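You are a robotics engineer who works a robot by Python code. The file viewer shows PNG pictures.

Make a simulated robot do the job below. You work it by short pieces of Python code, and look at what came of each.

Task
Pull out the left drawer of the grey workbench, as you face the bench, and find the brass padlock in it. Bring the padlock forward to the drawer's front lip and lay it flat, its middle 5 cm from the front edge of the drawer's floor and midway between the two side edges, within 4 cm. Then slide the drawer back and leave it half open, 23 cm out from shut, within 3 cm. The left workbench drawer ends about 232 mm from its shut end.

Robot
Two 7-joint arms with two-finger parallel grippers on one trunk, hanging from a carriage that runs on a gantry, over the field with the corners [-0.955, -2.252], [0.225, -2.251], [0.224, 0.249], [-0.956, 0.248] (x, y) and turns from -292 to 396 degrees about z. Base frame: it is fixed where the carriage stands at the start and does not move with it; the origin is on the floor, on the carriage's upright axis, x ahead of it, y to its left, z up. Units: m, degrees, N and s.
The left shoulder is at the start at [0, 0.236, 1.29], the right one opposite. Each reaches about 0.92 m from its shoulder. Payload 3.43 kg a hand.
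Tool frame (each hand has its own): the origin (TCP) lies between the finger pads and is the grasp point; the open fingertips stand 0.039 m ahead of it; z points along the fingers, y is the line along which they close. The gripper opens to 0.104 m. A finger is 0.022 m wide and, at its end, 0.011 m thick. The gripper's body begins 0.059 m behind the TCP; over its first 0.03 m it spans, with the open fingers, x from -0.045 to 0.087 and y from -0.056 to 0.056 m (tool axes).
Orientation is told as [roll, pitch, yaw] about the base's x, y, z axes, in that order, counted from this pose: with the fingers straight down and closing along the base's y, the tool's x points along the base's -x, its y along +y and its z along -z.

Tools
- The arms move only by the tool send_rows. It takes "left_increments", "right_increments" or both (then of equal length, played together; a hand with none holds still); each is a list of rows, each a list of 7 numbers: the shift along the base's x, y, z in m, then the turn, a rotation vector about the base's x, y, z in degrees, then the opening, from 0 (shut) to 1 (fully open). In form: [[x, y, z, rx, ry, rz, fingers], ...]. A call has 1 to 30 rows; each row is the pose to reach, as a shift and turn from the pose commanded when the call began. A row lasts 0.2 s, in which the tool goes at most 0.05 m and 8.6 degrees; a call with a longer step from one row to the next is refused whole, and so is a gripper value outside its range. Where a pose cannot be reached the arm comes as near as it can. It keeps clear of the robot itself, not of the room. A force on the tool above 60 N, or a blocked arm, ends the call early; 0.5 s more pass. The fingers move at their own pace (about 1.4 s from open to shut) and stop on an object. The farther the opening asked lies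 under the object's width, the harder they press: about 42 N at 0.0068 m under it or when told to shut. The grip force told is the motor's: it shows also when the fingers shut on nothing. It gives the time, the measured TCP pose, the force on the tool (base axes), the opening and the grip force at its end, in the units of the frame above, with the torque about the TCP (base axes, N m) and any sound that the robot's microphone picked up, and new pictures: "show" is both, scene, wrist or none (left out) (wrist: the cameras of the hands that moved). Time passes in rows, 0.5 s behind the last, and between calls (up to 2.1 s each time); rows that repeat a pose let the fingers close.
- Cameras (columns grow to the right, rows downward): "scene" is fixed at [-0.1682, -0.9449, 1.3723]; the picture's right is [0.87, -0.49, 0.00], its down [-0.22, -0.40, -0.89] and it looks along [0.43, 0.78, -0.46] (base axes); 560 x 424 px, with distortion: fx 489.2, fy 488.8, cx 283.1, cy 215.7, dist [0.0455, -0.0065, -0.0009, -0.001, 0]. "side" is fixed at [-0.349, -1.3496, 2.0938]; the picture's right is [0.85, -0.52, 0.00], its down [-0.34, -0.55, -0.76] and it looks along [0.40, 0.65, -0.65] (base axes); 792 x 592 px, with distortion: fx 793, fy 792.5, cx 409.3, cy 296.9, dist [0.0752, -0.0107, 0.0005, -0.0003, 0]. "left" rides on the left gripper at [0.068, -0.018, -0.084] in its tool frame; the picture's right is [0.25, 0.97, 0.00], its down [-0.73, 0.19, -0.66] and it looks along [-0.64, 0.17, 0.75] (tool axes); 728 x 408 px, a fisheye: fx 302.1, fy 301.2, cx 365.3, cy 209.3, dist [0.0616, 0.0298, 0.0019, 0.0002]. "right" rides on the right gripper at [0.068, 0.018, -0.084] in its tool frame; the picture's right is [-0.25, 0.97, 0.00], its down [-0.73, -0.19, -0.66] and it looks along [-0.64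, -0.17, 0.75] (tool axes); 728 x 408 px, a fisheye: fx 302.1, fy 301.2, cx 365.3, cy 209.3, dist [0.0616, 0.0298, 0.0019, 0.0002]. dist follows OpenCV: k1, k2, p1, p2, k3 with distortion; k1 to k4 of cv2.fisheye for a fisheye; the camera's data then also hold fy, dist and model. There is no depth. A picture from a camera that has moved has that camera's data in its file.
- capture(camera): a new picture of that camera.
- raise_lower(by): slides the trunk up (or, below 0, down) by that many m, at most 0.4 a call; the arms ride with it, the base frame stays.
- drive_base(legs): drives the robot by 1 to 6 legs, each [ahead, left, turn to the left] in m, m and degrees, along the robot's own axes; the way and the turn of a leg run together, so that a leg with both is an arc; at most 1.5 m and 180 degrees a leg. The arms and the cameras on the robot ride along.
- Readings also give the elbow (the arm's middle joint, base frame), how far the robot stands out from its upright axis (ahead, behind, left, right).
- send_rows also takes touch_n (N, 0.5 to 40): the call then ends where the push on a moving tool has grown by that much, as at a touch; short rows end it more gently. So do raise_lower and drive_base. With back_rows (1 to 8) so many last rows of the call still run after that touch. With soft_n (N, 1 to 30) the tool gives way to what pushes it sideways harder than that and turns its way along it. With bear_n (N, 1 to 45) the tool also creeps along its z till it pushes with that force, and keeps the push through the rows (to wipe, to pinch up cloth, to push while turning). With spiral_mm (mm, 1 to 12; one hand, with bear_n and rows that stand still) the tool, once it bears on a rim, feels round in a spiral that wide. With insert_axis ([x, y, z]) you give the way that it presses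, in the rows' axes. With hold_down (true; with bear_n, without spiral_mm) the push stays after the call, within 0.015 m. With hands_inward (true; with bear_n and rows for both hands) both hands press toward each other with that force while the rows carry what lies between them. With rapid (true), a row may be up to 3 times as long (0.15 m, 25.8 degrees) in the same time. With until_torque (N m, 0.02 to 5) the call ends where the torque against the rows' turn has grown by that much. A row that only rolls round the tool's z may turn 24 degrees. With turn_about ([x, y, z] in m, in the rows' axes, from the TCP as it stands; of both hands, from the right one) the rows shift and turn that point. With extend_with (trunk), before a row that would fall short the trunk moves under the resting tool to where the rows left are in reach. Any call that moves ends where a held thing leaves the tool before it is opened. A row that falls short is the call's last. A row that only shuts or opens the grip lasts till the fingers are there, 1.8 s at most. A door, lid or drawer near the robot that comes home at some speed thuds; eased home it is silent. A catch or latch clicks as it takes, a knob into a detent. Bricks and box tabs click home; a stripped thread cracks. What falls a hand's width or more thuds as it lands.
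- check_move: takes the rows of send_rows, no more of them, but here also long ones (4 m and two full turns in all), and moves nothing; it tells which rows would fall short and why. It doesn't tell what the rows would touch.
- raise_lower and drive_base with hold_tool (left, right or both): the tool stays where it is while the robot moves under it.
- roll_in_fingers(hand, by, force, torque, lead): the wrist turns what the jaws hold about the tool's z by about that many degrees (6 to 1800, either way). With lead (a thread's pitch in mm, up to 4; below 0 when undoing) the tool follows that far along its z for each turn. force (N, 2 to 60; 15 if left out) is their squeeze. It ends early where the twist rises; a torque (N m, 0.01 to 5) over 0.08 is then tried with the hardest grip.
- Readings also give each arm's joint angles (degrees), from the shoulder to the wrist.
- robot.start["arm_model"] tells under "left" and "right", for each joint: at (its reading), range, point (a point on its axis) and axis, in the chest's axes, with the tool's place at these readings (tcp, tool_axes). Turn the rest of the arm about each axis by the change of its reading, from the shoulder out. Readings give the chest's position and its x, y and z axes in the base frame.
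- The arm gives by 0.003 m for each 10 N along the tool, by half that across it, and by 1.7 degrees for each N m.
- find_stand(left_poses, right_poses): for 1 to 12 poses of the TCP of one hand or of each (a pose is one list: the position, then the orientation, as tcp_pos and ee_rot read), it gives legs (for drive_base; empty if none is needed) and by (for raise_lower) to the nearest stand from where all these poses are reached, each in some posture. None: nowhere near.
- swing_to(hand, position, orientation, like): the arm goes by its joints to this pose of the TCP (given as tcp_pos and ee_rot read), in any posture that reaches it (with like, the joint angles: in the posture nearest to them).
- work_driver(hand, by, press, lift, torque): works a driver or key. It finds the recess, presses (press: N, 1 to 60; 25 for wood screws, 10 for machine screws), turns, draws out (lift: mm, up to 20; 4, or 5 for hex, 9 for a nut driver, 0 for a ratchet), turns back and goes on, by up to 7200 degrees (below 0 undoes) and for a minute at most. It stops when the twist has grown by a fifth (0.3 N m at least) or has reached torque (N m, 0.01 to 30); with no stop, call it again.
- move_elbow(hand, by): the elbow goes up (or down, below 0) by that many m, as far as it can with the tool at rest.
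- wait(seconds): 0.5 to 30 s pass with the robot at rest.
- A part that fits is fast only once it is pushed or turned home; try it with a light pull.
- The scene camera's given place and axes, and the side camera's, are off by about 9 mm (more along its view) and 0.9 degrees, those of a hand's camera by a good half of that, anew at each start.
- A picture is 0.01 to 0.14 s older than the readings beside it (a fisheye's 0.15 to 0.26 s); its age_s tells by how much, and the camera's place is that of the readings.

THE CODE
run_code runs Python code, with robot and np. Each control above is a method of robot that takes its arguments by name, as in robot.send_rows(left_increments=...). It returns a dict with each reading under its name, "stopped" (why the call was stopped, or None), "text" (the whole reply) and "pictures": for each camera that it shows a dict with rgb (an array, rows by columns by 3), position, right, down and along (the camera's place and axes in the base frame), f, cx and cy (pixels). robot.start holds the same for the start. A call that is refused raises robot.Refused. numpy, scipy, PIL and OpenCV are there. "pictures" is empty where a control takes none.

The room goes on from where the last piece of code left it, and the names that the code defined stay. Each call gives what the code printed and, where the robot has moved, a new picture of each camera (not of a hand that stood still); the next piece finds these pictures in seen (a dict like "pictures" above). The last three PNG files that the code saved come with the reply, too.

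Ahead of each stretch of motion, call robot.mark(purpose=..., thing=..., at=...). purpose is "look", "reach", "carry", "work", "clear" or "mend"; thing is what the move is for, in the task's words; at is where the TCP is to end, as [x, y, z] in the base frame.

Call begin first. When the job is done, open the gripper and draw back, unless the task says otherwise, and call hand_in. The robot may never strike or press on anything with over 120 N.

Request:
begin()

```text
The code runs in /workdir/runs/start0.
time_s: 0.0
left_tcp_pos: [0.3216, 0.0743, 0.9294]
left_ee_rot: [-0.1, 0.0, 0.0]
left_force: [-0.1, -0.1, 0.1]
left_moment: [-0.03, -0.01, 0.01]
left_opening: 0.1043
left_finger_force: 0.1
left_joint angles: [-26.7, -48.6, 77.9, 79.2, 53.3, -139.1, 80.0]
left_elbow: [-0.0111, 0.2413, 1.0616]
right_tcp_pos: [0.288, -0.1616, 0.988]
right_ee_rot: [0.0, 0.0, 0.0]
right_force: [0.5, -0.7, -1.0]
right_moment: [-0.02, 0.02, -0.01]
right_opening: 0.1041
right_finger_force: 0.0
right_joint angles: [-14.6, -66.5, 84.5, 95.9, 62.5, -150.8, 77.0]
right_elbow: [-0.0589, -0.2495, 1.0818]
trunk travel left (down, up): [-0.303, 0.337]
robot x, y, heading: [-0.0002, -0.0022, 0.0]
stands out: [0.376, 0.223, 0.37, 0.341]
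chest position: [0.0013, 0.0004, 1.2904]
chest axes: [[1.0, 0.0, 0.0], [0.0, 1.0, 0.0], [0.0, 0.0, 1.0]]
at 0 s; pictures: scene, right, left, side
```

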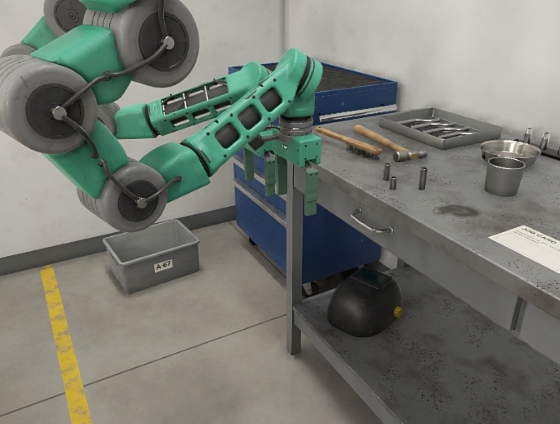

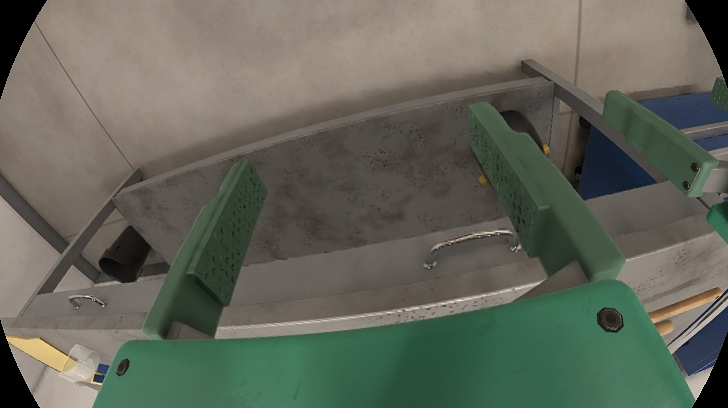

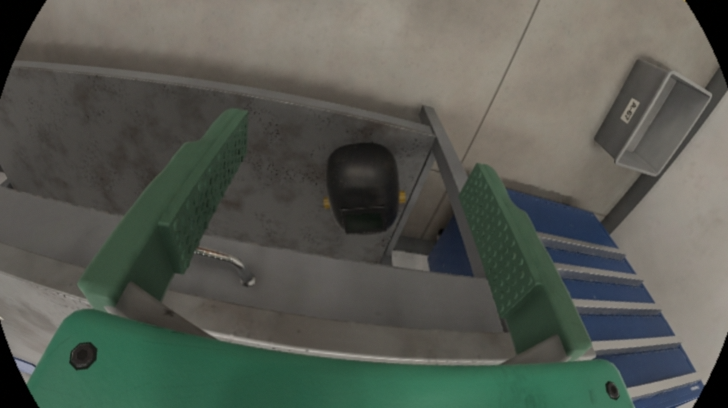

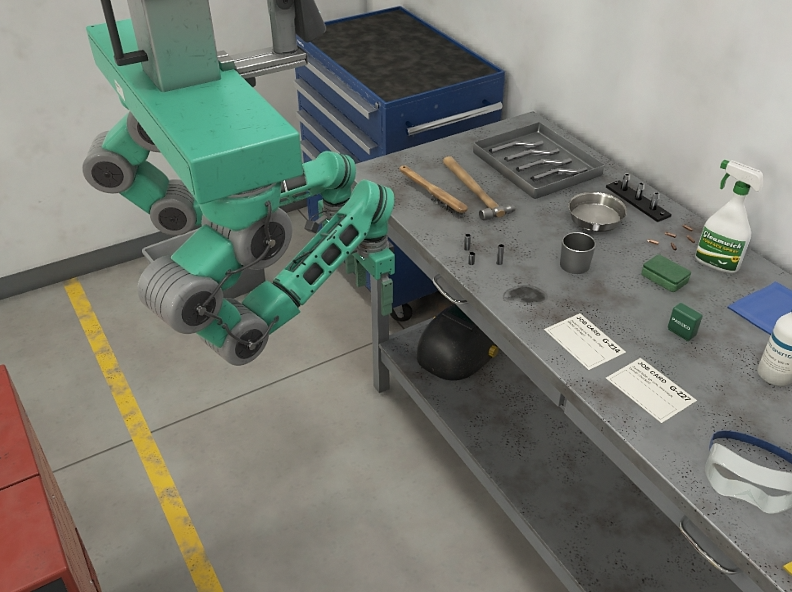

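```python
import cv2, json
from PIL import Image
s=robot.start
print({k:v for k,v in s.items() if k not in('pictures','text')})
for k,p in s['pictures'].items():
    print(k,{a:b for a,b in p.items() if a!='rgb'})
def crop(p,box,sc,name):
    im=Image.fromarray(p['rgb']).crop(box)
    im=im.resize((int(im.width*sc),int(im.height*sc)),Image.LANCZOS); im.save(name)
P=s['pictures']
crop(P['scene'],(270,130,560,350),4,'a.png')
crop(P['side'],(340,180,640,440),4,'b.png')
crop(P['right'],(380,170,620,330),5,'c.png')
```

```text
{'stopped': None, 'time_s': 0.0, 'left_tcp_pos': [0.3216, 0.0743, 0.9294], 'left_ee_rot': [-0.1, 0.0, 0.0], 'left_force': [-0.1, -0.1, 0.1], 'left_moment': [-0.03, -0.01, 0.01], 'left_opening': 0.1043, 'left_finger_force': 0.1, 'left_joint angles': [-26.7, -48.6, 77.9, 79.2, 53.3, -139.1, 80.0], 'left_elbow': [-0.0111, 0.2413, 1.0616], 'right_tcp_pos': [0.288, -0.1616, 0.988], 'right_ee_rot': [0.0, 0.0, 0.0], 'right_force': [0.5, -0.7, -1.0], 'right_moment': [-0.02, 0.02, -0.01], 'right_opening': 0.1041, 'right_finger_force': 0.0, 'right_joint angles': [-14.6, -66.5, 84.5, 95.9, 62.5, -150.8, 77.0], 'right_elbow': [-0.0589, -0.2495, 1.0818], 'trunk travel left (down, up)': [-0.303, 0.337], 'robot x, y, heading': [-0.0002, -0.0022, 0.0], 'stands out': [0.376, 0.223, 0.37, 0.341], 'chest position': [0.0013, 0.0004, 1.2904], 'chest axes': [[1.0, 0.0, 0.0], [0.0, 1.0, 0.0], [0.0, 0.0, 1.0]], 'arm_model': {'left': {'at': [-26.71, -48.6, 77.87, 79.19, 53.26, -139.06, 79.99], 'range': [[-107.0, 107.0], [-66.0, 124.0], [-26.0, 95.0], [2.0, 147.0], [-164.0, 164.0], [-164.0, 164.0], [-172.0, 172.0]], 'point': [[0.0, 0.2359, 0.1028], [0.0, 0.2359, 0.0], [-0.1084, 0.2904, -0.1069], [-0.0085, 0.2402, -0.2296], [0.1042, 0.1835, -0.2271], [0.3212, 0.0743, -0.146], [0.3212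, 0.0743, -0.216]], 'axis': [[0.0, 0.0, 1.0], [-0.4495, -0.8933, 0.0], [-0.4495, -0.8933, 0.0], [-0.4495, -0.8933, 0.0], [-0.8474, 0.4264, -0.3165], [-0.8528, -0.1507, 0.5], [-0.0003, 0.0, 1.0]], 'slides': [False, False, False, False, False, False, False], 'tcp': [0.3213, 0.0743, -0.3605], 'tool_axes': [[-1.0, -0.0003, -0.0003], [-0.0003, 1.0, 0.0], [0.0003, 0.0, -1.0]]}, 'right': {'at': [-14.62, -66.46, 84.49, 95.86, 62.45, -150.81, 77.05], 'range': [[-107.0, 107.0], [-66.0, 124.0], [-26.0, 95.0], [2.0, 147.0], [-164.0, 164.0], [-164.0, 164.0], [-172.0, 172.0]], 'point': [[0.0, -0.2359, 0.1028], [0.0, -0.2359, 0.0], [-0.1434, -0.2733, -0.0646], [-0.0605, -0.2517, -0.2067], [0.0608, -0.22, -0.1922], [0.2874, -0.161, -0.0885], [0.2875, -0.161, -0.1585]], 'axis': [[0.0, 0.0, -1.0], [0.2523, -0.9676, 0.0], [0.2523, -0.9676, 0.0], [0.2523, -0.9676, 0.0], [0.8847, 0.2307, 0.405], [0.8444, -0.1937, -0.4994], [0.0008, -0.0006, -1.0]], 'slides': [False, False, False, False, False, False, False], 'tcp': [0.2876, -0.1611, -0.303], 'tool_axes': [[-1.0, -0.0008, -0.0008], [-0.0008, 1.0, -0.0006], [0.0008, -0.0006, -1.0]]}}}
scene {'position': array([-0.1682, -0.9449,  1.3723]), 'right': array([ 0.8738, -0.4862,  0.    ]), 'down': array([-0.2223, -0.3996, -0.8893]), 'along': array([ 0.4324,  0.7772, -0.4572]), 'f': 489.2, 'cx': 283.1, 'cy': 215.7, 'fy': 488.8, 'dist': array([ 0.0455, -0.0065, -0.0009, -0.001 ,  0.    ]), 'model': 'radial', 'age_s': 0.047}
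right {'position': array([ 0.2196, -0.144 ,  1.0696]), 'right': array([ 2.531e-01,  9.674e-01, -5.000e-04]), 'down': array([ 0.7297, -0.1906,  0.6566]), 'along': array([ 0.6352, -0.1665, -0.7542]), 'f': 302.1, 'cx': 365.3, 'cy': 209.3, 'fy': 301.2, 'dist': array([0.0616, 0.0298, 0.0019, 0.0002]), 'model': 'fisheye', 'age_s': 0.21}
left {'position': array([0.2542, 0.0584, 1.0128]), 'right': array([-2.536e-01,  9.673e-01, -6.000e-04]), 'down': array([0.7285, 0.1915, 0.6577]), 'along': array([ 0.6363,  0.1664, -0.7533]), 'f': 302.1, 'cx': 365.3, 'cy': 209.3, 'fy': 301.2, 'dist': array([0.0616, 0.0298, 0.0019, 0.0002]), 'model': 'fisheye', 'age_s': 0.206}
side {'position': array([-0.349 , -1.3496,  2.0938]), 'right': array([ 0.8525, -0.5227,  0.    ]), 'down': array([-0.3383, -0.5518, -0.7623]), 'along': array([ 0.3984,  0.6499, -0.6472]), 'f': 793.0, 'cx': 409.3, 'cy': 296.9, 'fy': 792.5, 'dist': array([ 0.0752, -0.0107,  0.0005, -0.0003,  0.    ]), 'model': 'radial', 'age_s': 0.027}
at 0 s; pictures: a.png, b.png, c.png
```

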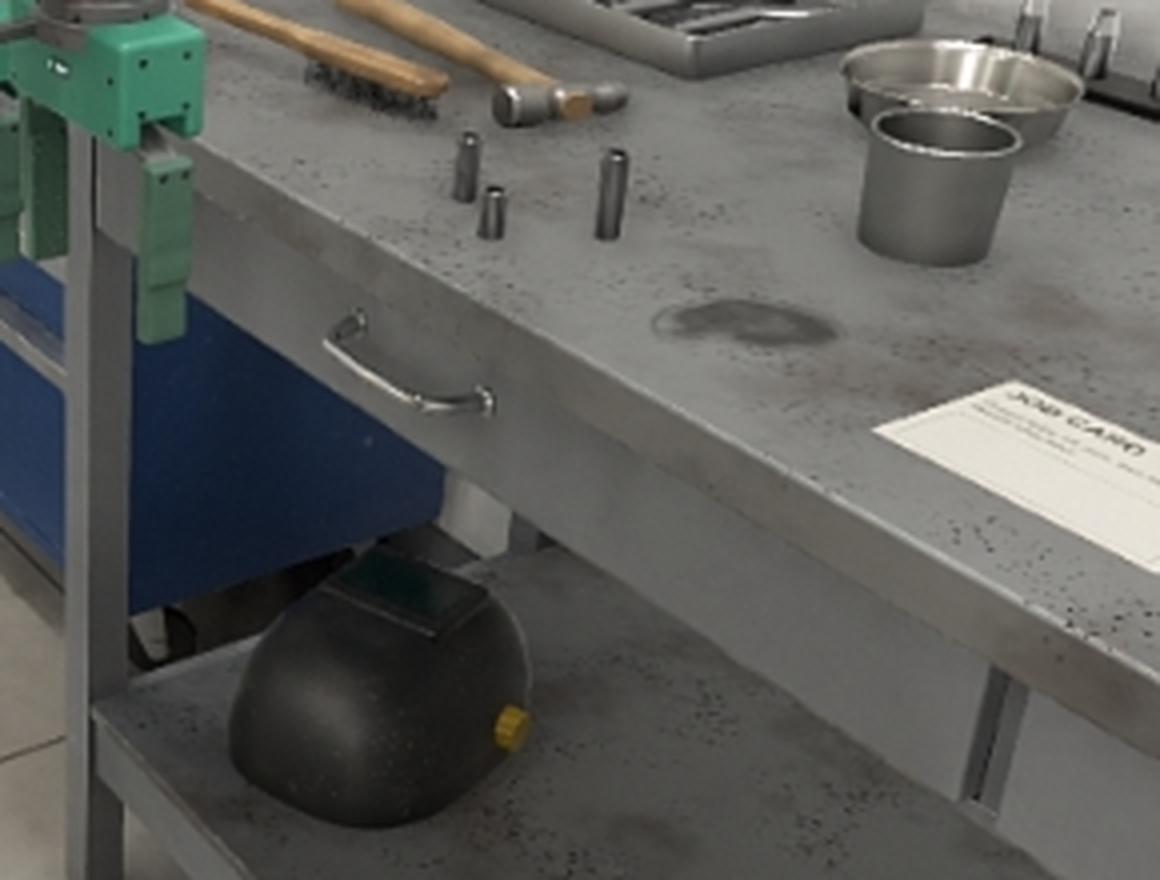

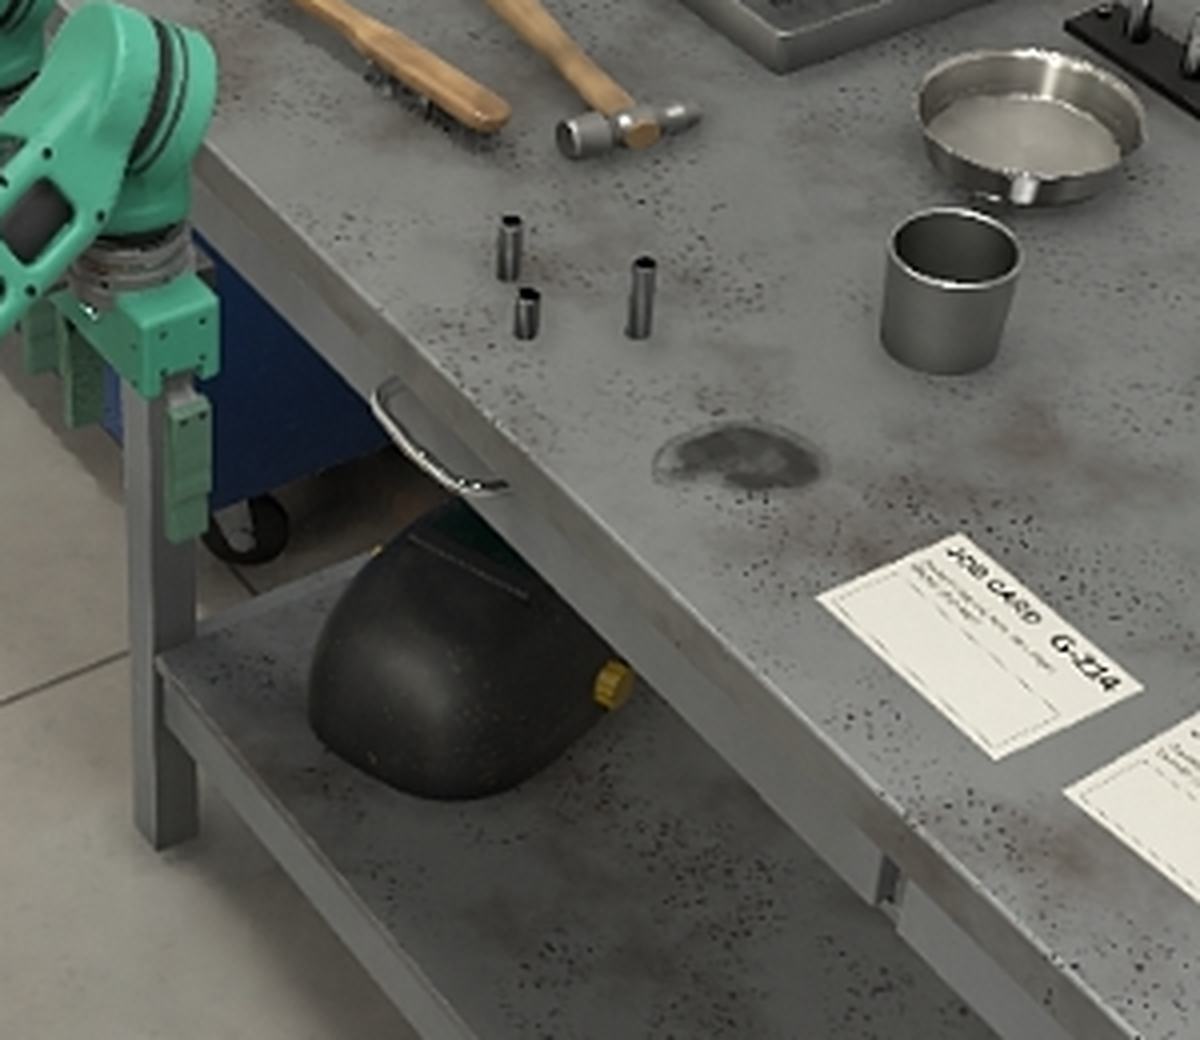

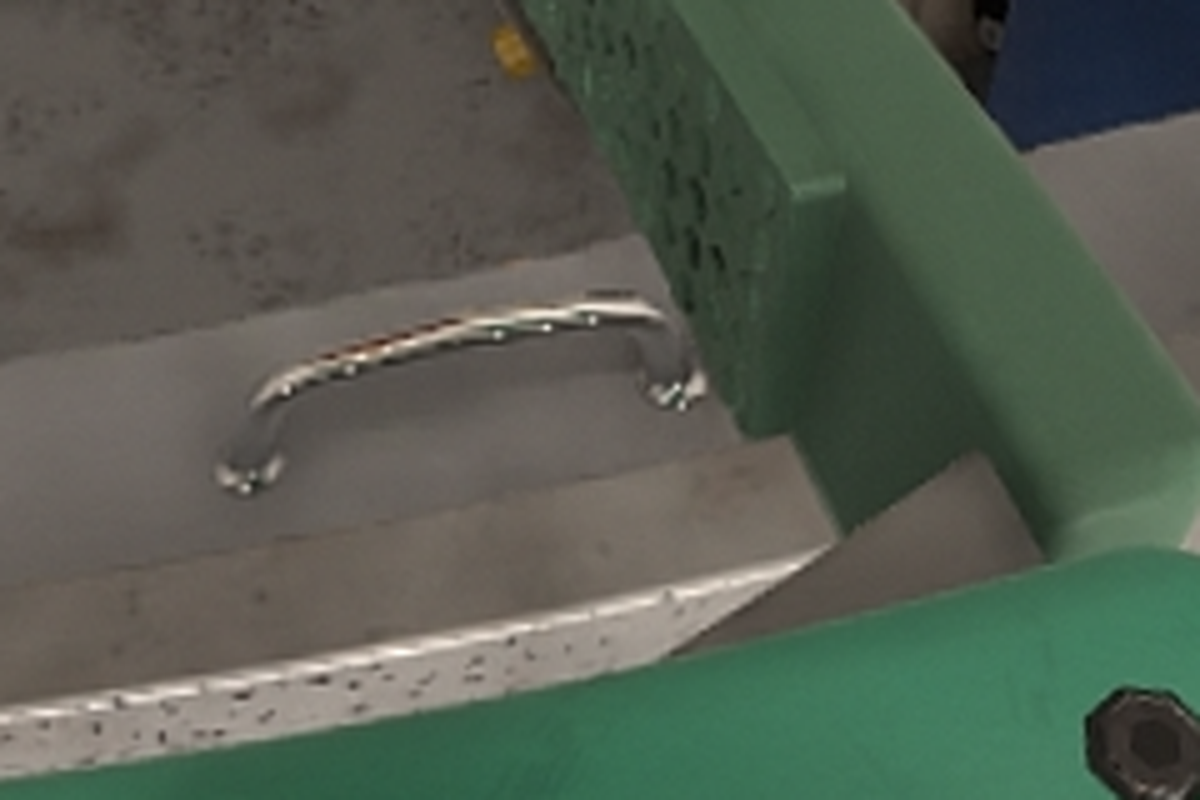

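```python
from scipy.spatial.transform import Rotation as Rot, Slerp
def Kmat(p): return np.array([[p['f'],0,p['cx']],[0,p['fy'],p['cy']],[0,0,1.]])
def Rc(p): return np.array([p['right'],p['down'],p['along']]).T
def ray(p,uv):
    u=np.array(uv,float).reshape(1,1,2)
    if p['model']=='fisheye': n=cv2.fisheye.undistortPoints(u,Kmat(p),np.array(p['dist'],float))
    else: n=cv2.undistortPoints(u,Kmat(p),np.array(p['dist'],float))
    d=Rc(p)@np.array([n[0,0,0],n[0,0,1],1.]); return np.array(p['position'],float),d/np.linalg.norm(d)
def proj(p,X):
    X=np.array(X,float).reshape(-1,3); c=(X-p['position'])@Rc(p)
    if p['model']=='fisheye':
        r=np.hypot(c[:,0],c[:,1]); th=np.arctan2(r,c[:,2]); k=p['dist']
        td=th*(1+k[0]*th**2+k[1]*th**4+k[2]*th**6+k[3]*th**8)
        return np.stack([p['f']*td*c[:,0]/r+p['cx'],p['fy']*td*c[:,1]/r+p['cy']],1)
    u,_=cv2.projectPoints(c.reshape(-1,1,3),np.zeros(3),np.zeros(3),Kmat(p),np.array(p['dist'],float)); return u.reshape(-1,2)
def tri(obs):
    A=np.zeros((3,3));b=np.zeros(3);rs=[ray(p,uv) for p,uv in obs]
    for o,d in rs:
        M=np.eye(3)-np.outer(d,d);A+=M;b+=M@o
    X=np.linalg.solve(A,b)
    return X.round(4),[round(float(np.linalg.norm(np.cross(X-o,d))),4) for o,d in rs]
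def onpl(p,uv,ax,val):
    o,d=ray(p,uv); return (o+d*(val-o[ax])/d[ax]).round(4)
S,D,R,L=P['scene'],P['side'],P['right'],P['left']
def un(box,sc,xy): return (box[0]+(xy[0]+.5)/sc-.5, box[1]+(xy[1]+.5)/sc-.5)
fl=[(S,un((270,130),4,(360,322))),(R,un((380,170),5,(673,385))),(L,(248,281))]
fr=[(S,un((270,130),4,(488,402))),(R,un((380,170),5,(249,468)))]
print('left foot',tri(fl),tri(fl[1:]),tri(fl[:2]))
print('right foot',tri(fr))
print('socket',tri([(S,un((270,130),4,(609,235))),(D,un((340,180),4,(638,333)))]))
print('card',tri([(S,un((270,130),4,(873,430))),(D,un((340,180),4,(817,598)))]))
print('card2',tri([(S,un((270,130),4,(1012,381))),(D,un((340,180),4,(960,533)))]))
print('drawer BR corner',tri([(S,un((270,130),4,(960,800))),(D,un((340,180),4,(875,905)))]))
print('shelf corner',tri([(S,un((270,130),4,(92,708))),(D,un((340,180),4,(158,657)))]))
print('leg foot',tri([(S,(292,354)),(D,un((340,180),4,(158,850))),(L,(423,105)),(R,(521,61))]))
crop(L,(160,200,400,360),5,'a.png')
```

```text
left foot (array([ 0.5914, -0.0092,  0.7869]), [0.0072, 0.0034, 0.0098]) (array([ 0.5852, -0.0089,  0.7955]), [0.006, 0.006]) (array([ 0.5941, -0.0051,  0.7786]), [0.002, 0.002])
right foot (array([ 0.5904, -0.1403,  0.7821]), [0.0015, 0.0015])
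socket (array([ 0.6515, -0.1522,  0.8892]), [0.0065, 0.0065])
card (array([ 0.5832, -0.4062,  0.8991]), [0.0053, 0.0053])
card2 (array([ 0.687 , -0.4042,  0.8979]), [0.0049, 0.0049])
drawer BR corner (array([ 0.5591, -0.5097,  0.7581]), [0.0058, 0.0058])
shelf corner (array([0.641 , 0.4513, 0.1272]), [0.011, 0.011])
leg foot (array([ 0.5845,  0.3583, -0.0181]), [0.0143, 0.0152, 0.0049, 0.0069])
at 0 s; pictures: a.png
```

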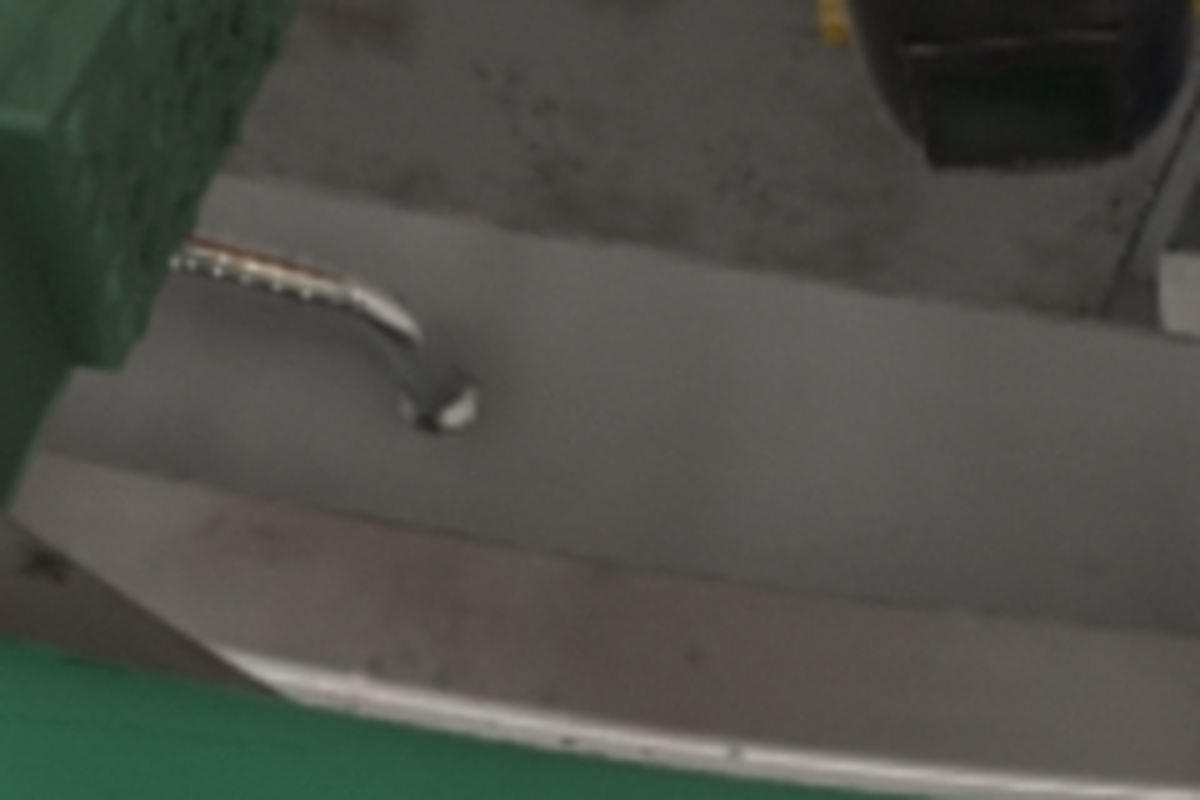

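```python
# edges: top front edge of bench, lower edge of top, bottom edge of the drawer front
for nm,p,pts in [('top R',R,[(222,328),un((380,170),5,(10,718)),un((380,170),5,(825,552))]),
 ('top L',L,[un((160,200),5,(230,660)),un((160,200),5,(1190,787)),(500,362)]),
 ('top S',S,[un((270,130),4,(200,143))  ,un((270,130),4,(700,432)),un((270,130),4,(1150,690))]),
 ('top D',D,[un((340,180),4,(215,152))  ,un((340,180),4,(640,557)),un((340,180),4,(1130,1030))])]:
    for z in (0.87,0.88,0.89): print(nm,z,[onpl(p,u,2,z)[:2].tolist() for u in pts])
for x in (0.565,0.575):
    print('under',x,onpl(R,un((380,170),5,(400,516)),0,x),onpl(L,un((160,200),5,(600,558)),0,x))
for x in (0.585,0.595):
    print('bottom',x,onpl(R,un((380,170),5,(400,283)),0,x),onpl(L,un((160,200),5,(600,240)),0,x),onpl(S,un((270,130),4,(960,800)),0,x),onpl(S,un((270,130),4,(100,228)),0,x))
R0=np.diag([-1.,1,-1])
def Rtool(rpy): return Rot.from_euler('xyz',rpy,degrees=True).as_matrix()@R0
def rpy_of(M): return Rot.from_matrix(M@R0.T).as_euler('xyz',degrees=True)
def frame(z,y):
    z=np.array(z,float);z/=np.linalg.norm(z);y=np.array(y,float);y-=z*(y@z);y/=np.linalg.norm(y);return np.array([np.cross(y,z),y,z]).T
def rv(M1,M0): return Rot.from_matrix(M1@M0.T).as_rotvec(degrees=True)
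for hand in('left','right'):
  for tilt in (0,20,35):
    for sg in (1,-1):
        t=np.radians(tilt); M=frame([np.cos(t),0,-np.sin(t)],[0,0,sg])
        p0=np.array(s[hand+'_tcp_pos']); r=rv(M,Rtool(s[hand+'_ee_rot']))
        rows=[[*(np.array(q)-p0),*r,1] for q in ([0.46,-0.073,0.785+0.07*np.tan(t)],[0.535,-0.073,0.785],[0.4,-0.073,0.785],[0.3,-0.073,0.785],[0.2,-0.073,0.785],[0.1,-0.073,0.785])]
        c=robot.check_move(**{hand+'_increments':rows}); print(hand,tilt,sg,c['text'][:500])
```

```text
top R 0.87 [[0.5712, -0.4694], [0.5687, -0.2133], [0.561, 0.0023]]
top R 0.88 [[0.5536, -0.4531], [0.5512, -0.2098], [0.5439, -0.005]]
top R 0.89 [[0.536, -0.4368], [0.5337, -0.2063], [0.5268, -0.0123]]
top L 0.87 [[0.6101, -0.0444], [0.6011, 0.1908], [0.6075, 0.3504]]
top L 0.88 [[0.5852, -0.0372], [0.5768, 0.1815], [0.5827, 0.33]]
top L 0.89 [[0.5602, -0.03], [0.5525, 0.1723], [0.558, 0.3095]]
top S 0.87 [[0.5466, 0.1292], [0.5492, -0.3391], [0.5508, -0.5855]]
top S 0.88 [[0.5324, 0.1078], [0.5349, -0.3512], [0.5365, -0.5926]]
top S 0.89 [[0.5182, 0.0864], [0.5206, -0.3632], [0.5221, -0.5998]]
top D 0.87 [[0.5407, 0.184], [0.541, -0.2964], [0.538, -0.7012]]
top D 0.88 [[0.5334, 0.1715], [0.5338, -0.305], [0.5308, -0.7065]]
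top D 0.89 [[0.5262, 0.159], [0.5265, -0.3136], [0.5235, -0.7118]]
under 0.565 [ 0.565  -0.1024  0.8293] [0.565  0.0409 0.8471]
under 0.575 [ 0.575  -0.1012  0.8223] [0.575  0.0403 0.8418]
bottom 0.585 [ 0.585  -0.08    0.7244] [0.585  0.0213 0.7387] [ 0.585  -0.4999  0.734 ] [0.585  0.3306 0.7191]
bottom 0.595 [ 0.595  -0.0782  0.715 ] [0.595  0.0202 0.7304] [ 0.595  -0.494   0.7255] [0.595  0.3476 0.7104]
left 0 1 left hand would fall short: row 1, 2, 3, 4, 5, 6 (row 1: the arm would meet the other arm; short by 0.152 m and 74.0 degrees; another posture of the arm reaches the last pose; with extend_with the robot looks for a place from which the rows are in reach)
left 0 -1 left hand would fall short: row 1, 2, 3, 4, 5, 6 (row 1: joint 7 at its end (1 is at the shoulder); short by 0.048 m and 23.0 degrees; another posture of the arm reaches the last pose; with extend_with the robot looks for a place from which the rows are in reach)
left 20 1 left hand would fall short: row 1, 2, 3, 4, 5, 6 (row 1: the arm would meet the other arm; short by 0.126 m and 58.0 degrees; the last pose is in reach with the trunk moved by 0.05 m; with extend_with the robot looks for a place from which the rows are in reach)
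left 20 -1 left hand would fall short: row 1, 2, 3, 4, 5, 6 (row 1: joint 7 at its end (1 is at the shoulder); short by 0.016 m and 8.0 degrees; the last pose is in reach with the trunk moved by 0.05 m; with extend_with the robot looks for a place from which the rows are in reach)
left 35 1 left hand would fall short: row 1, 2, 3, 4, 5, 6 (row 1: the arm would meet the other arm; short by 0.103 m and 48.0 degrees; another posture of the arm reaches the last pose; with extend_with the robot looks for a place from which the rows are in reach)
left 35 -1 left hand would fall short: row 1, 2, 3, 4, 5, 6 (row 1: the arm would meet the other arm; short by 0.02 m and 9.0 degrees; another posture of the arm reaches the last pose; with extend_with the robot looks for a place from which the rows are in reach)
right 0 1 right hand would fall short: row 1, 2, 3, 4, 5, 6 (row 1: joint 7 at its end (1 is at the shoulder); short by 0.048 m and 20.0 degrees; another posture of the arm reaches the last pose; with extend_with the robot looks for a place from which the rows are in reach)
right 0 -1 right hand would fall short: row 6 (row 6: joint 1 at its end (1 is at the shoulder); short by 0.067 m and 0.0 degrees; another posture of the arm reaches the last pose; with extend_with the robot looks for a place from which the rows are in reach)
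right 20 1 right hand would fall short: row 3, 4, 5, 6 (row 3: joint 7 at its end (1 is at the shoulder); short by 0.102 m and 0.0 degrees; the last pose is in reach with the trunk moved by 0.05 m; with extend_with the robot looks for a place from which the rows are in reach)
right 20 -1 right hand would fall short: row 6 (row 6: joint 1 at its end (1 is at the shoulder); short by 0.054 m and 0.0 degrees; the last pose is in reach with the trunk moved by 0.05 m; with extend_with the robot looks for a place from which the rows are in reach)
right 35 1 right hand would fall short: row 4, 5, 6 (row 4: joint 7 at its end (1 is at the shoulder); short by 0.043 m and 0.0 degrees; the last pose is in reach with the trunk moved by 0.1 m; with extend_with the robot looks for a place from which the rows are in reach)
right 35 -1 right hand would fall short: row 6 (row 6: joint 1 at its end (1 is at the shoulder); short by 0.026 m and 0.0 degrees; the last pose is in reach with the trunk moved by 0.1 m; with extend_with the robot looks for a place from which the rows are in reach)
at 0 s; pictures: scene, side
```

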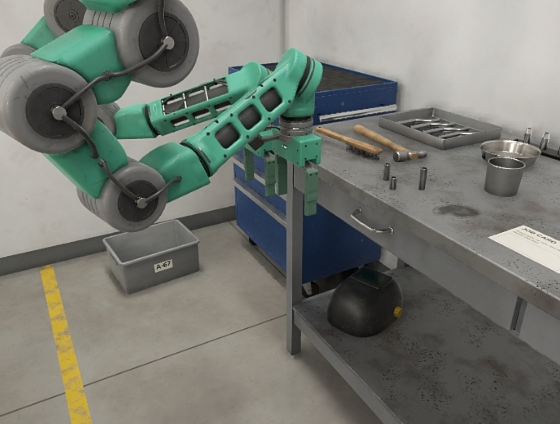

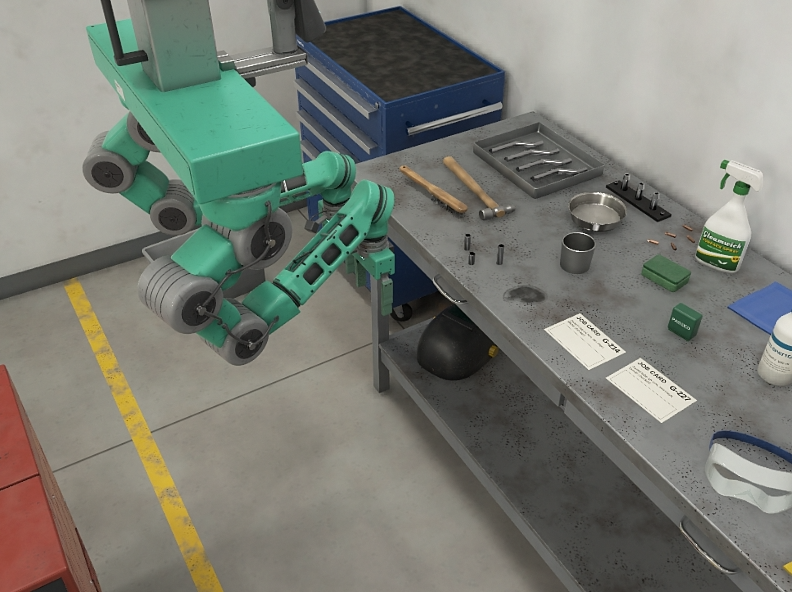

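```python
hand='right'
for back in (0.08,0.10,0.12):
  for tilt in (10,15):
        t=np.radians(tilt); M=frame([np.cos(t),0,-np.sin(t)],[0,0,-1])
        p0=np.array(s[hand+'_tcp_pos'])-[back,0,0]; r=rv(M,Rtool(s[hand+'_ee_rot']))
        rows=[[*(np.array(q)-p0),*r,0.4] for q in ([0.46,-0.073,0.785+0.09*np.tan(t)],[0.545,-0.073,0.785],[0.4,-0.073,0.785],[0.3,-0.073,0.785],[0.2,-0.073,0.785],[0.12,-0.073,0.785],[0.10,-0.073,0.785],[0.08,-0.073,0.785],[0.06,-0.073,0.785])]
        c=robot.check_move(**{hand+'_increments':rows}); print(back,tilt,c['text'][:300])
print(c.keys())
```

```text
0.08 10 right hand would fall short: row 8, 9 (row 8: joint 1 at its end (1 is at the shoulder); short by 0.003 m and 0.0 degrees; another posture of the arm reaches the last pose; with extend_with the robot looks for a place from which the rows are in reach)
0.08 15 right hand would fall short: row 9 (row 9: joint 1 at its end (1 is at the shoulder); short by 0.02 m and 0.0 degrees; another posture of the arm reaches the last pose; with extend_with the robot looks for a place from which the rows are in reach)
0.1 10 right hand would fall short: row 9 (row 9: joint 1 at its end (1 is at the shoulder); short by 0.003 m and 0.0 degrees; another posture of the arm reaches the last pose; with extend_with the robot looks for a place from which the rows are in reach)
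0.1 15 every row is in reach
0.12 10 every row is in reach
0.12 15 every row is in reach
dict_keys(['stopped', 'text', 'every row is in reach', 'pictures'])
at 0 s; pictures: scene, side
```

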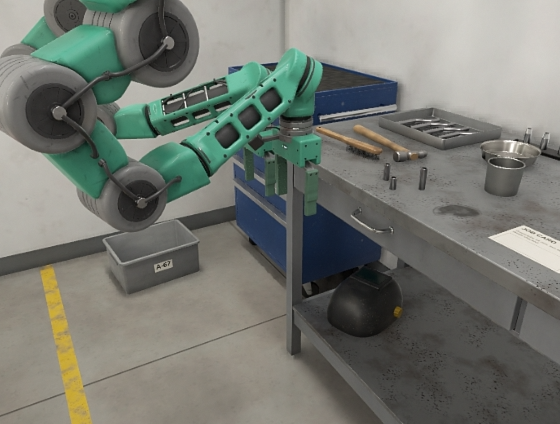

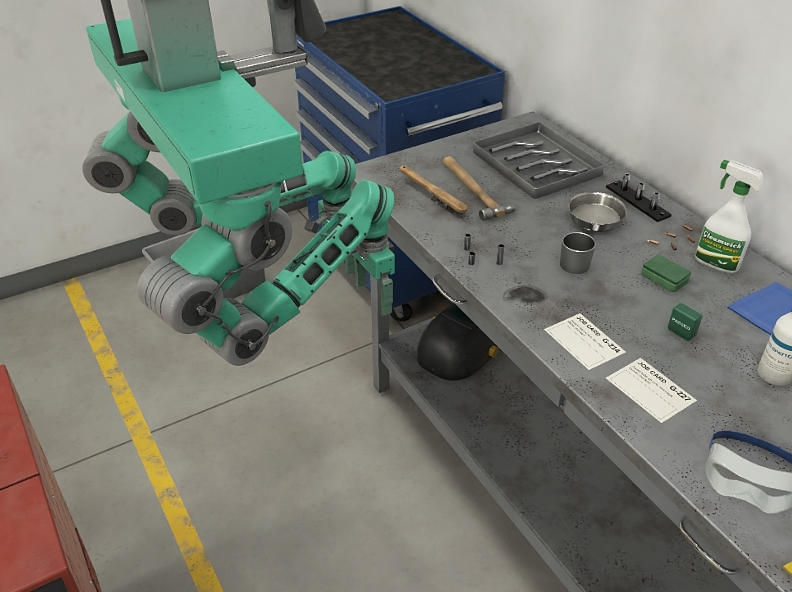

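```python
st=dict(robot.start)
def upd(r):
    global st
    st=r
    print(r['text']); return r
def pose(h): return np.array(st[h+'_tcp_pos']),Rtool(st[h+'_ee_rot'])
def prof(n,a=0.3):
    t=(np.arange(n)+.5)/n; v=np.minimum(1,np.minimum(t,1-t)/a); c=np.cumsum(v); return c/c[-1]
def bez(pts,u):
    pts=[np.array(q,float) for q in pts]
    while len(pts)>1: pts=[a+(b-a)*u for a,b in zip(pts[:-1],pts[1:])]
    return pts[0]
def path(h,p1,M1,g0,g1,n,ctrl=()):
    p0,M0=pose(h); r=np.zeros(3) if M1 is None else rv(M1,M0)
    return [[*map(float,bez([p0,*ctrl,p1],u)-p0),*map(float,r*u),float(g0+(g1-g0)*min(1,u*1.3))] for u in prof(n)]
t=np.radians(15); MH=frame([np.cos(t),0,-np.sin(t)],[0,0,-1])
pre=np.array([0.55,-0.073,0.785])-0.085*MH[:,2]
robot.mark(purpose='reach',thing='handle of the left drawer',at=pre.tolist())
upd(robot.drive_base(legs=[[-0.09,0,0]]))
rows=path('right',pre,MH,1,0.4,20)
c=robot.check_move(right_increments=rows);print(c['text'])
if c['every row is in reach']: upd(robot.send_rows(right_increments=rows))
```

```text
time_s: 1.4
left_tcp_pos: [0.2318, 0.0738, 0.9288]
left_ee_rot: [-0.1, 0.0, 0.0]
left_force: [0.4, 0.7, 0.1]
left_moment: [0.01, -0.01, 0.0]
left_opening: 0.1043
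left_finger_force: 0.1
left_joint angles: [-26.7, -48.6, 77.9, 79.2, 53.3, -139.1, 80.0]
left_elbow: [-0.0949, 0.2427, 1.0587]
right_tcp_pos: [0.1988, -0.1609, 0.9847]
right_ee_rot: [0.0, 0.0, 0.0]
right_force: [-0.7, 1.0, -0.4]
right_moment: [0.0, -0.04, -0.02]
right_opening: 0.1041
right_finger_force: 0.0
right_joint angles: [-14.6, -66.5, 84.5, 95.9, 62.5, -150.8, 77.0]
right_elbow: [-0.1475, -0.2549, 1.0832]
trunk travel left (down, up): [-0.303, 0.337]
robot x, y, heading: [-0.0889, 0.0023, -0.0]
stands out: [0.375, 0.223, 0.37, 0.341]
chest position: [-0.0887, -0.0001, 1.2889]
chest axes: [[1.0, 0.0, -0.0004], [0.0, 1.0, 0.0], [0.0004, 0.0, 1.0]]
every row is in reach
at 1 s; pictures: scene, right, left, side
```

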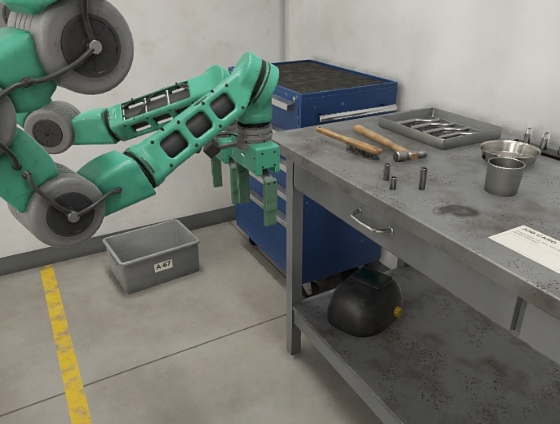

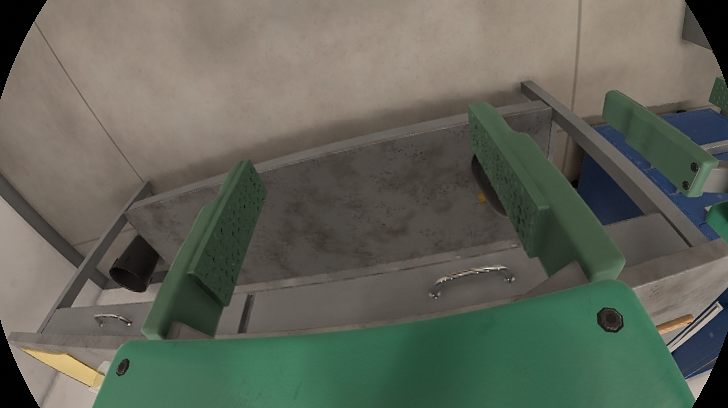

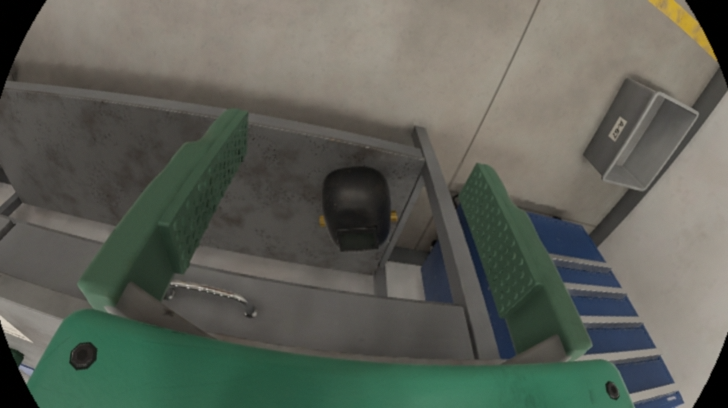

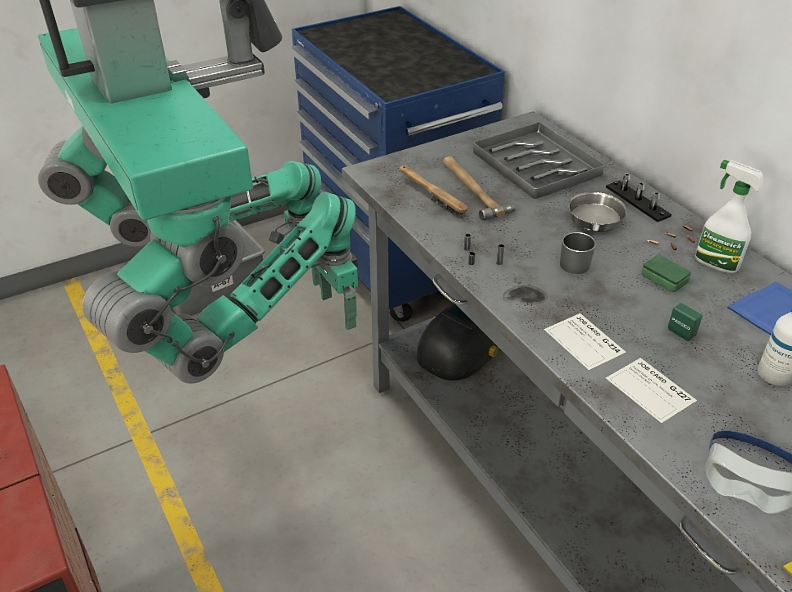

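```python
P1=dict(seen)
print(repr(c['every row is in reach']))
def ok(c): return c['text'].strip().startswith('every row is in reach')
if ok(c): upd(robot.send_rows(right_increments=rows))
```

```text
''
time_s: 5.9
left_tcp_pos: [0.2319, 0.0737, 0.9289]
left_ee_rot: [-0.1, 0.0, 0.0]
left_force: [0.0, 0.4, -0.6]
left_moment: [0.0, 0.0, 0.0]
left_opening: 0.1043
left_finger_force: 0.1
left_joint angles: [-26.7, -49.7, 79.8, 78.2, 53.1, -138.8, 79.8]
left_elbow: [-0.1002, 0.2413, 1.0619]
right_tcp_pos: [0.4677, -0.0732, 0.81]
right_ee_rot: [-75.2, 0.0, 90.2]
right_force: [-0.6, 0.2, 1.0]
right_moment: [0.04, 0.02, -0.01]
right_opening: 0.042
right_finger_force: 0.0
right_joint angles: [-25.0, -11.7, 17.7, 73.1, -70.9, -28.4, 1.0]
right_elbow: [-0.0689, -0.2261, 0.9709]
right joints allow a turn about the tool's z of: [170.0, -220.0]
trunk travel left (down, up): [-0.303, 0.337]
robot x, y, heading: [-0.0892, 0.0023, -0.0]
stands out: [0.591, 0.199, 0.371, 0.33]
chest position: [-0.0882, -0.0, 1.2868]
chest axes: [[1.0, 0.0, -0.0001], [0.0, 1.0, 0.0], [0.0001, 0.0, 1.0]]
at 6 s; pictures: scene, right, side
```

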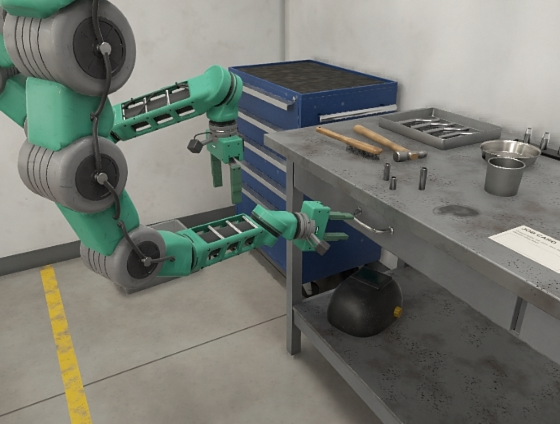

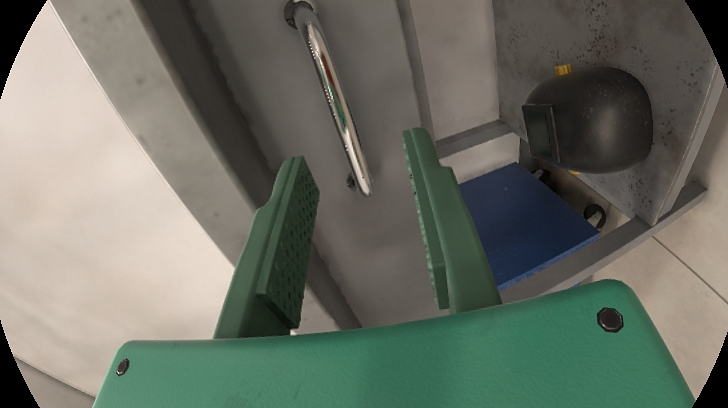

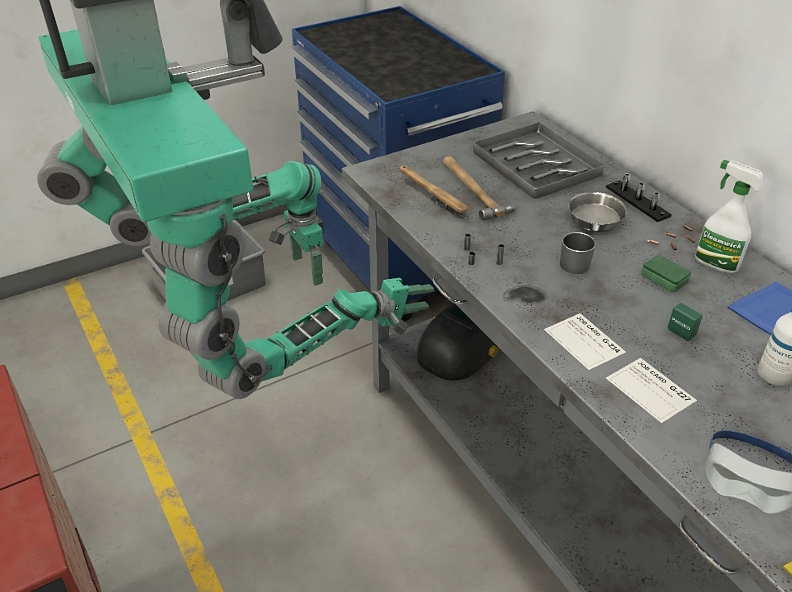

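```python
P2=dict(seen)
crop(P2['right'],(240,0,480,240),4,'a.png')
crop(P1['right'],(410,240,540,320),8,'b.png')
crop(P2['scene'],(300,180,420,260),9,'c.png')
print({a:b for a,b in P2['right'].items() if a!='rgb'})
print({a:b for a,b in P1['right'].items() if a!='rgb'})
print({a:b for a,b in P1['left'].items() if a!='rgb'})
```

```text
{'position': array([ 0.3827, -0.1424,  0.8122]), 'right': array([-0.2484,  0.2523, -0.9352]), 'down': array([-0.5882,  0.7278,  0.3526]), 'along': array([ 0.7696,  0.6377, -0.0323]), 'f': 302.1, 'cx': 365.3, 'cy': 209.3, 'fy': 301.2, 'dist': array([0.0616, 0.0298, 0.0019, 0.0002]), 'model': 'fisheye', 'age_s': 0.209}
{'position': array([ 0.1322, -0.1454,  1.0699]), 'right': array([ 2.524e-01,  9.676e-01, -4.000e-04]), 'down': array([ 0.7292, -0.1899,  0.6574]), 'along': array([ 0.6361, -0.1663, -0.7535]), 'f': 302.1, 'cx': 365.3, 'cy': 209.3, 'fy': 301.2, 'dist': array([0.0616, 0.0298, 0.0019, 0.0002]), 'model': 'fisheye', 'age_s': 0.216}
{'position': array([0.1658, 0.059 , 1.0123]), 'right': array([-0.2535,  0.9673, -0.0012]), 'down': array([0.7284, 0.1917, 0.6577]), 'along': array([ 0.6365,  0.1659, -0.7533]), 'f': 302.1, 'cx': 365.3, 'cy': 209.3, 'fy': 301.2, 'dist': array([0.0616, 0.0298, 0.0019, 0.0002]), 'model': 'fisheye', 'age_s': 0.212}
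at 6 s; pictures: a.png, b.png, c.png
```

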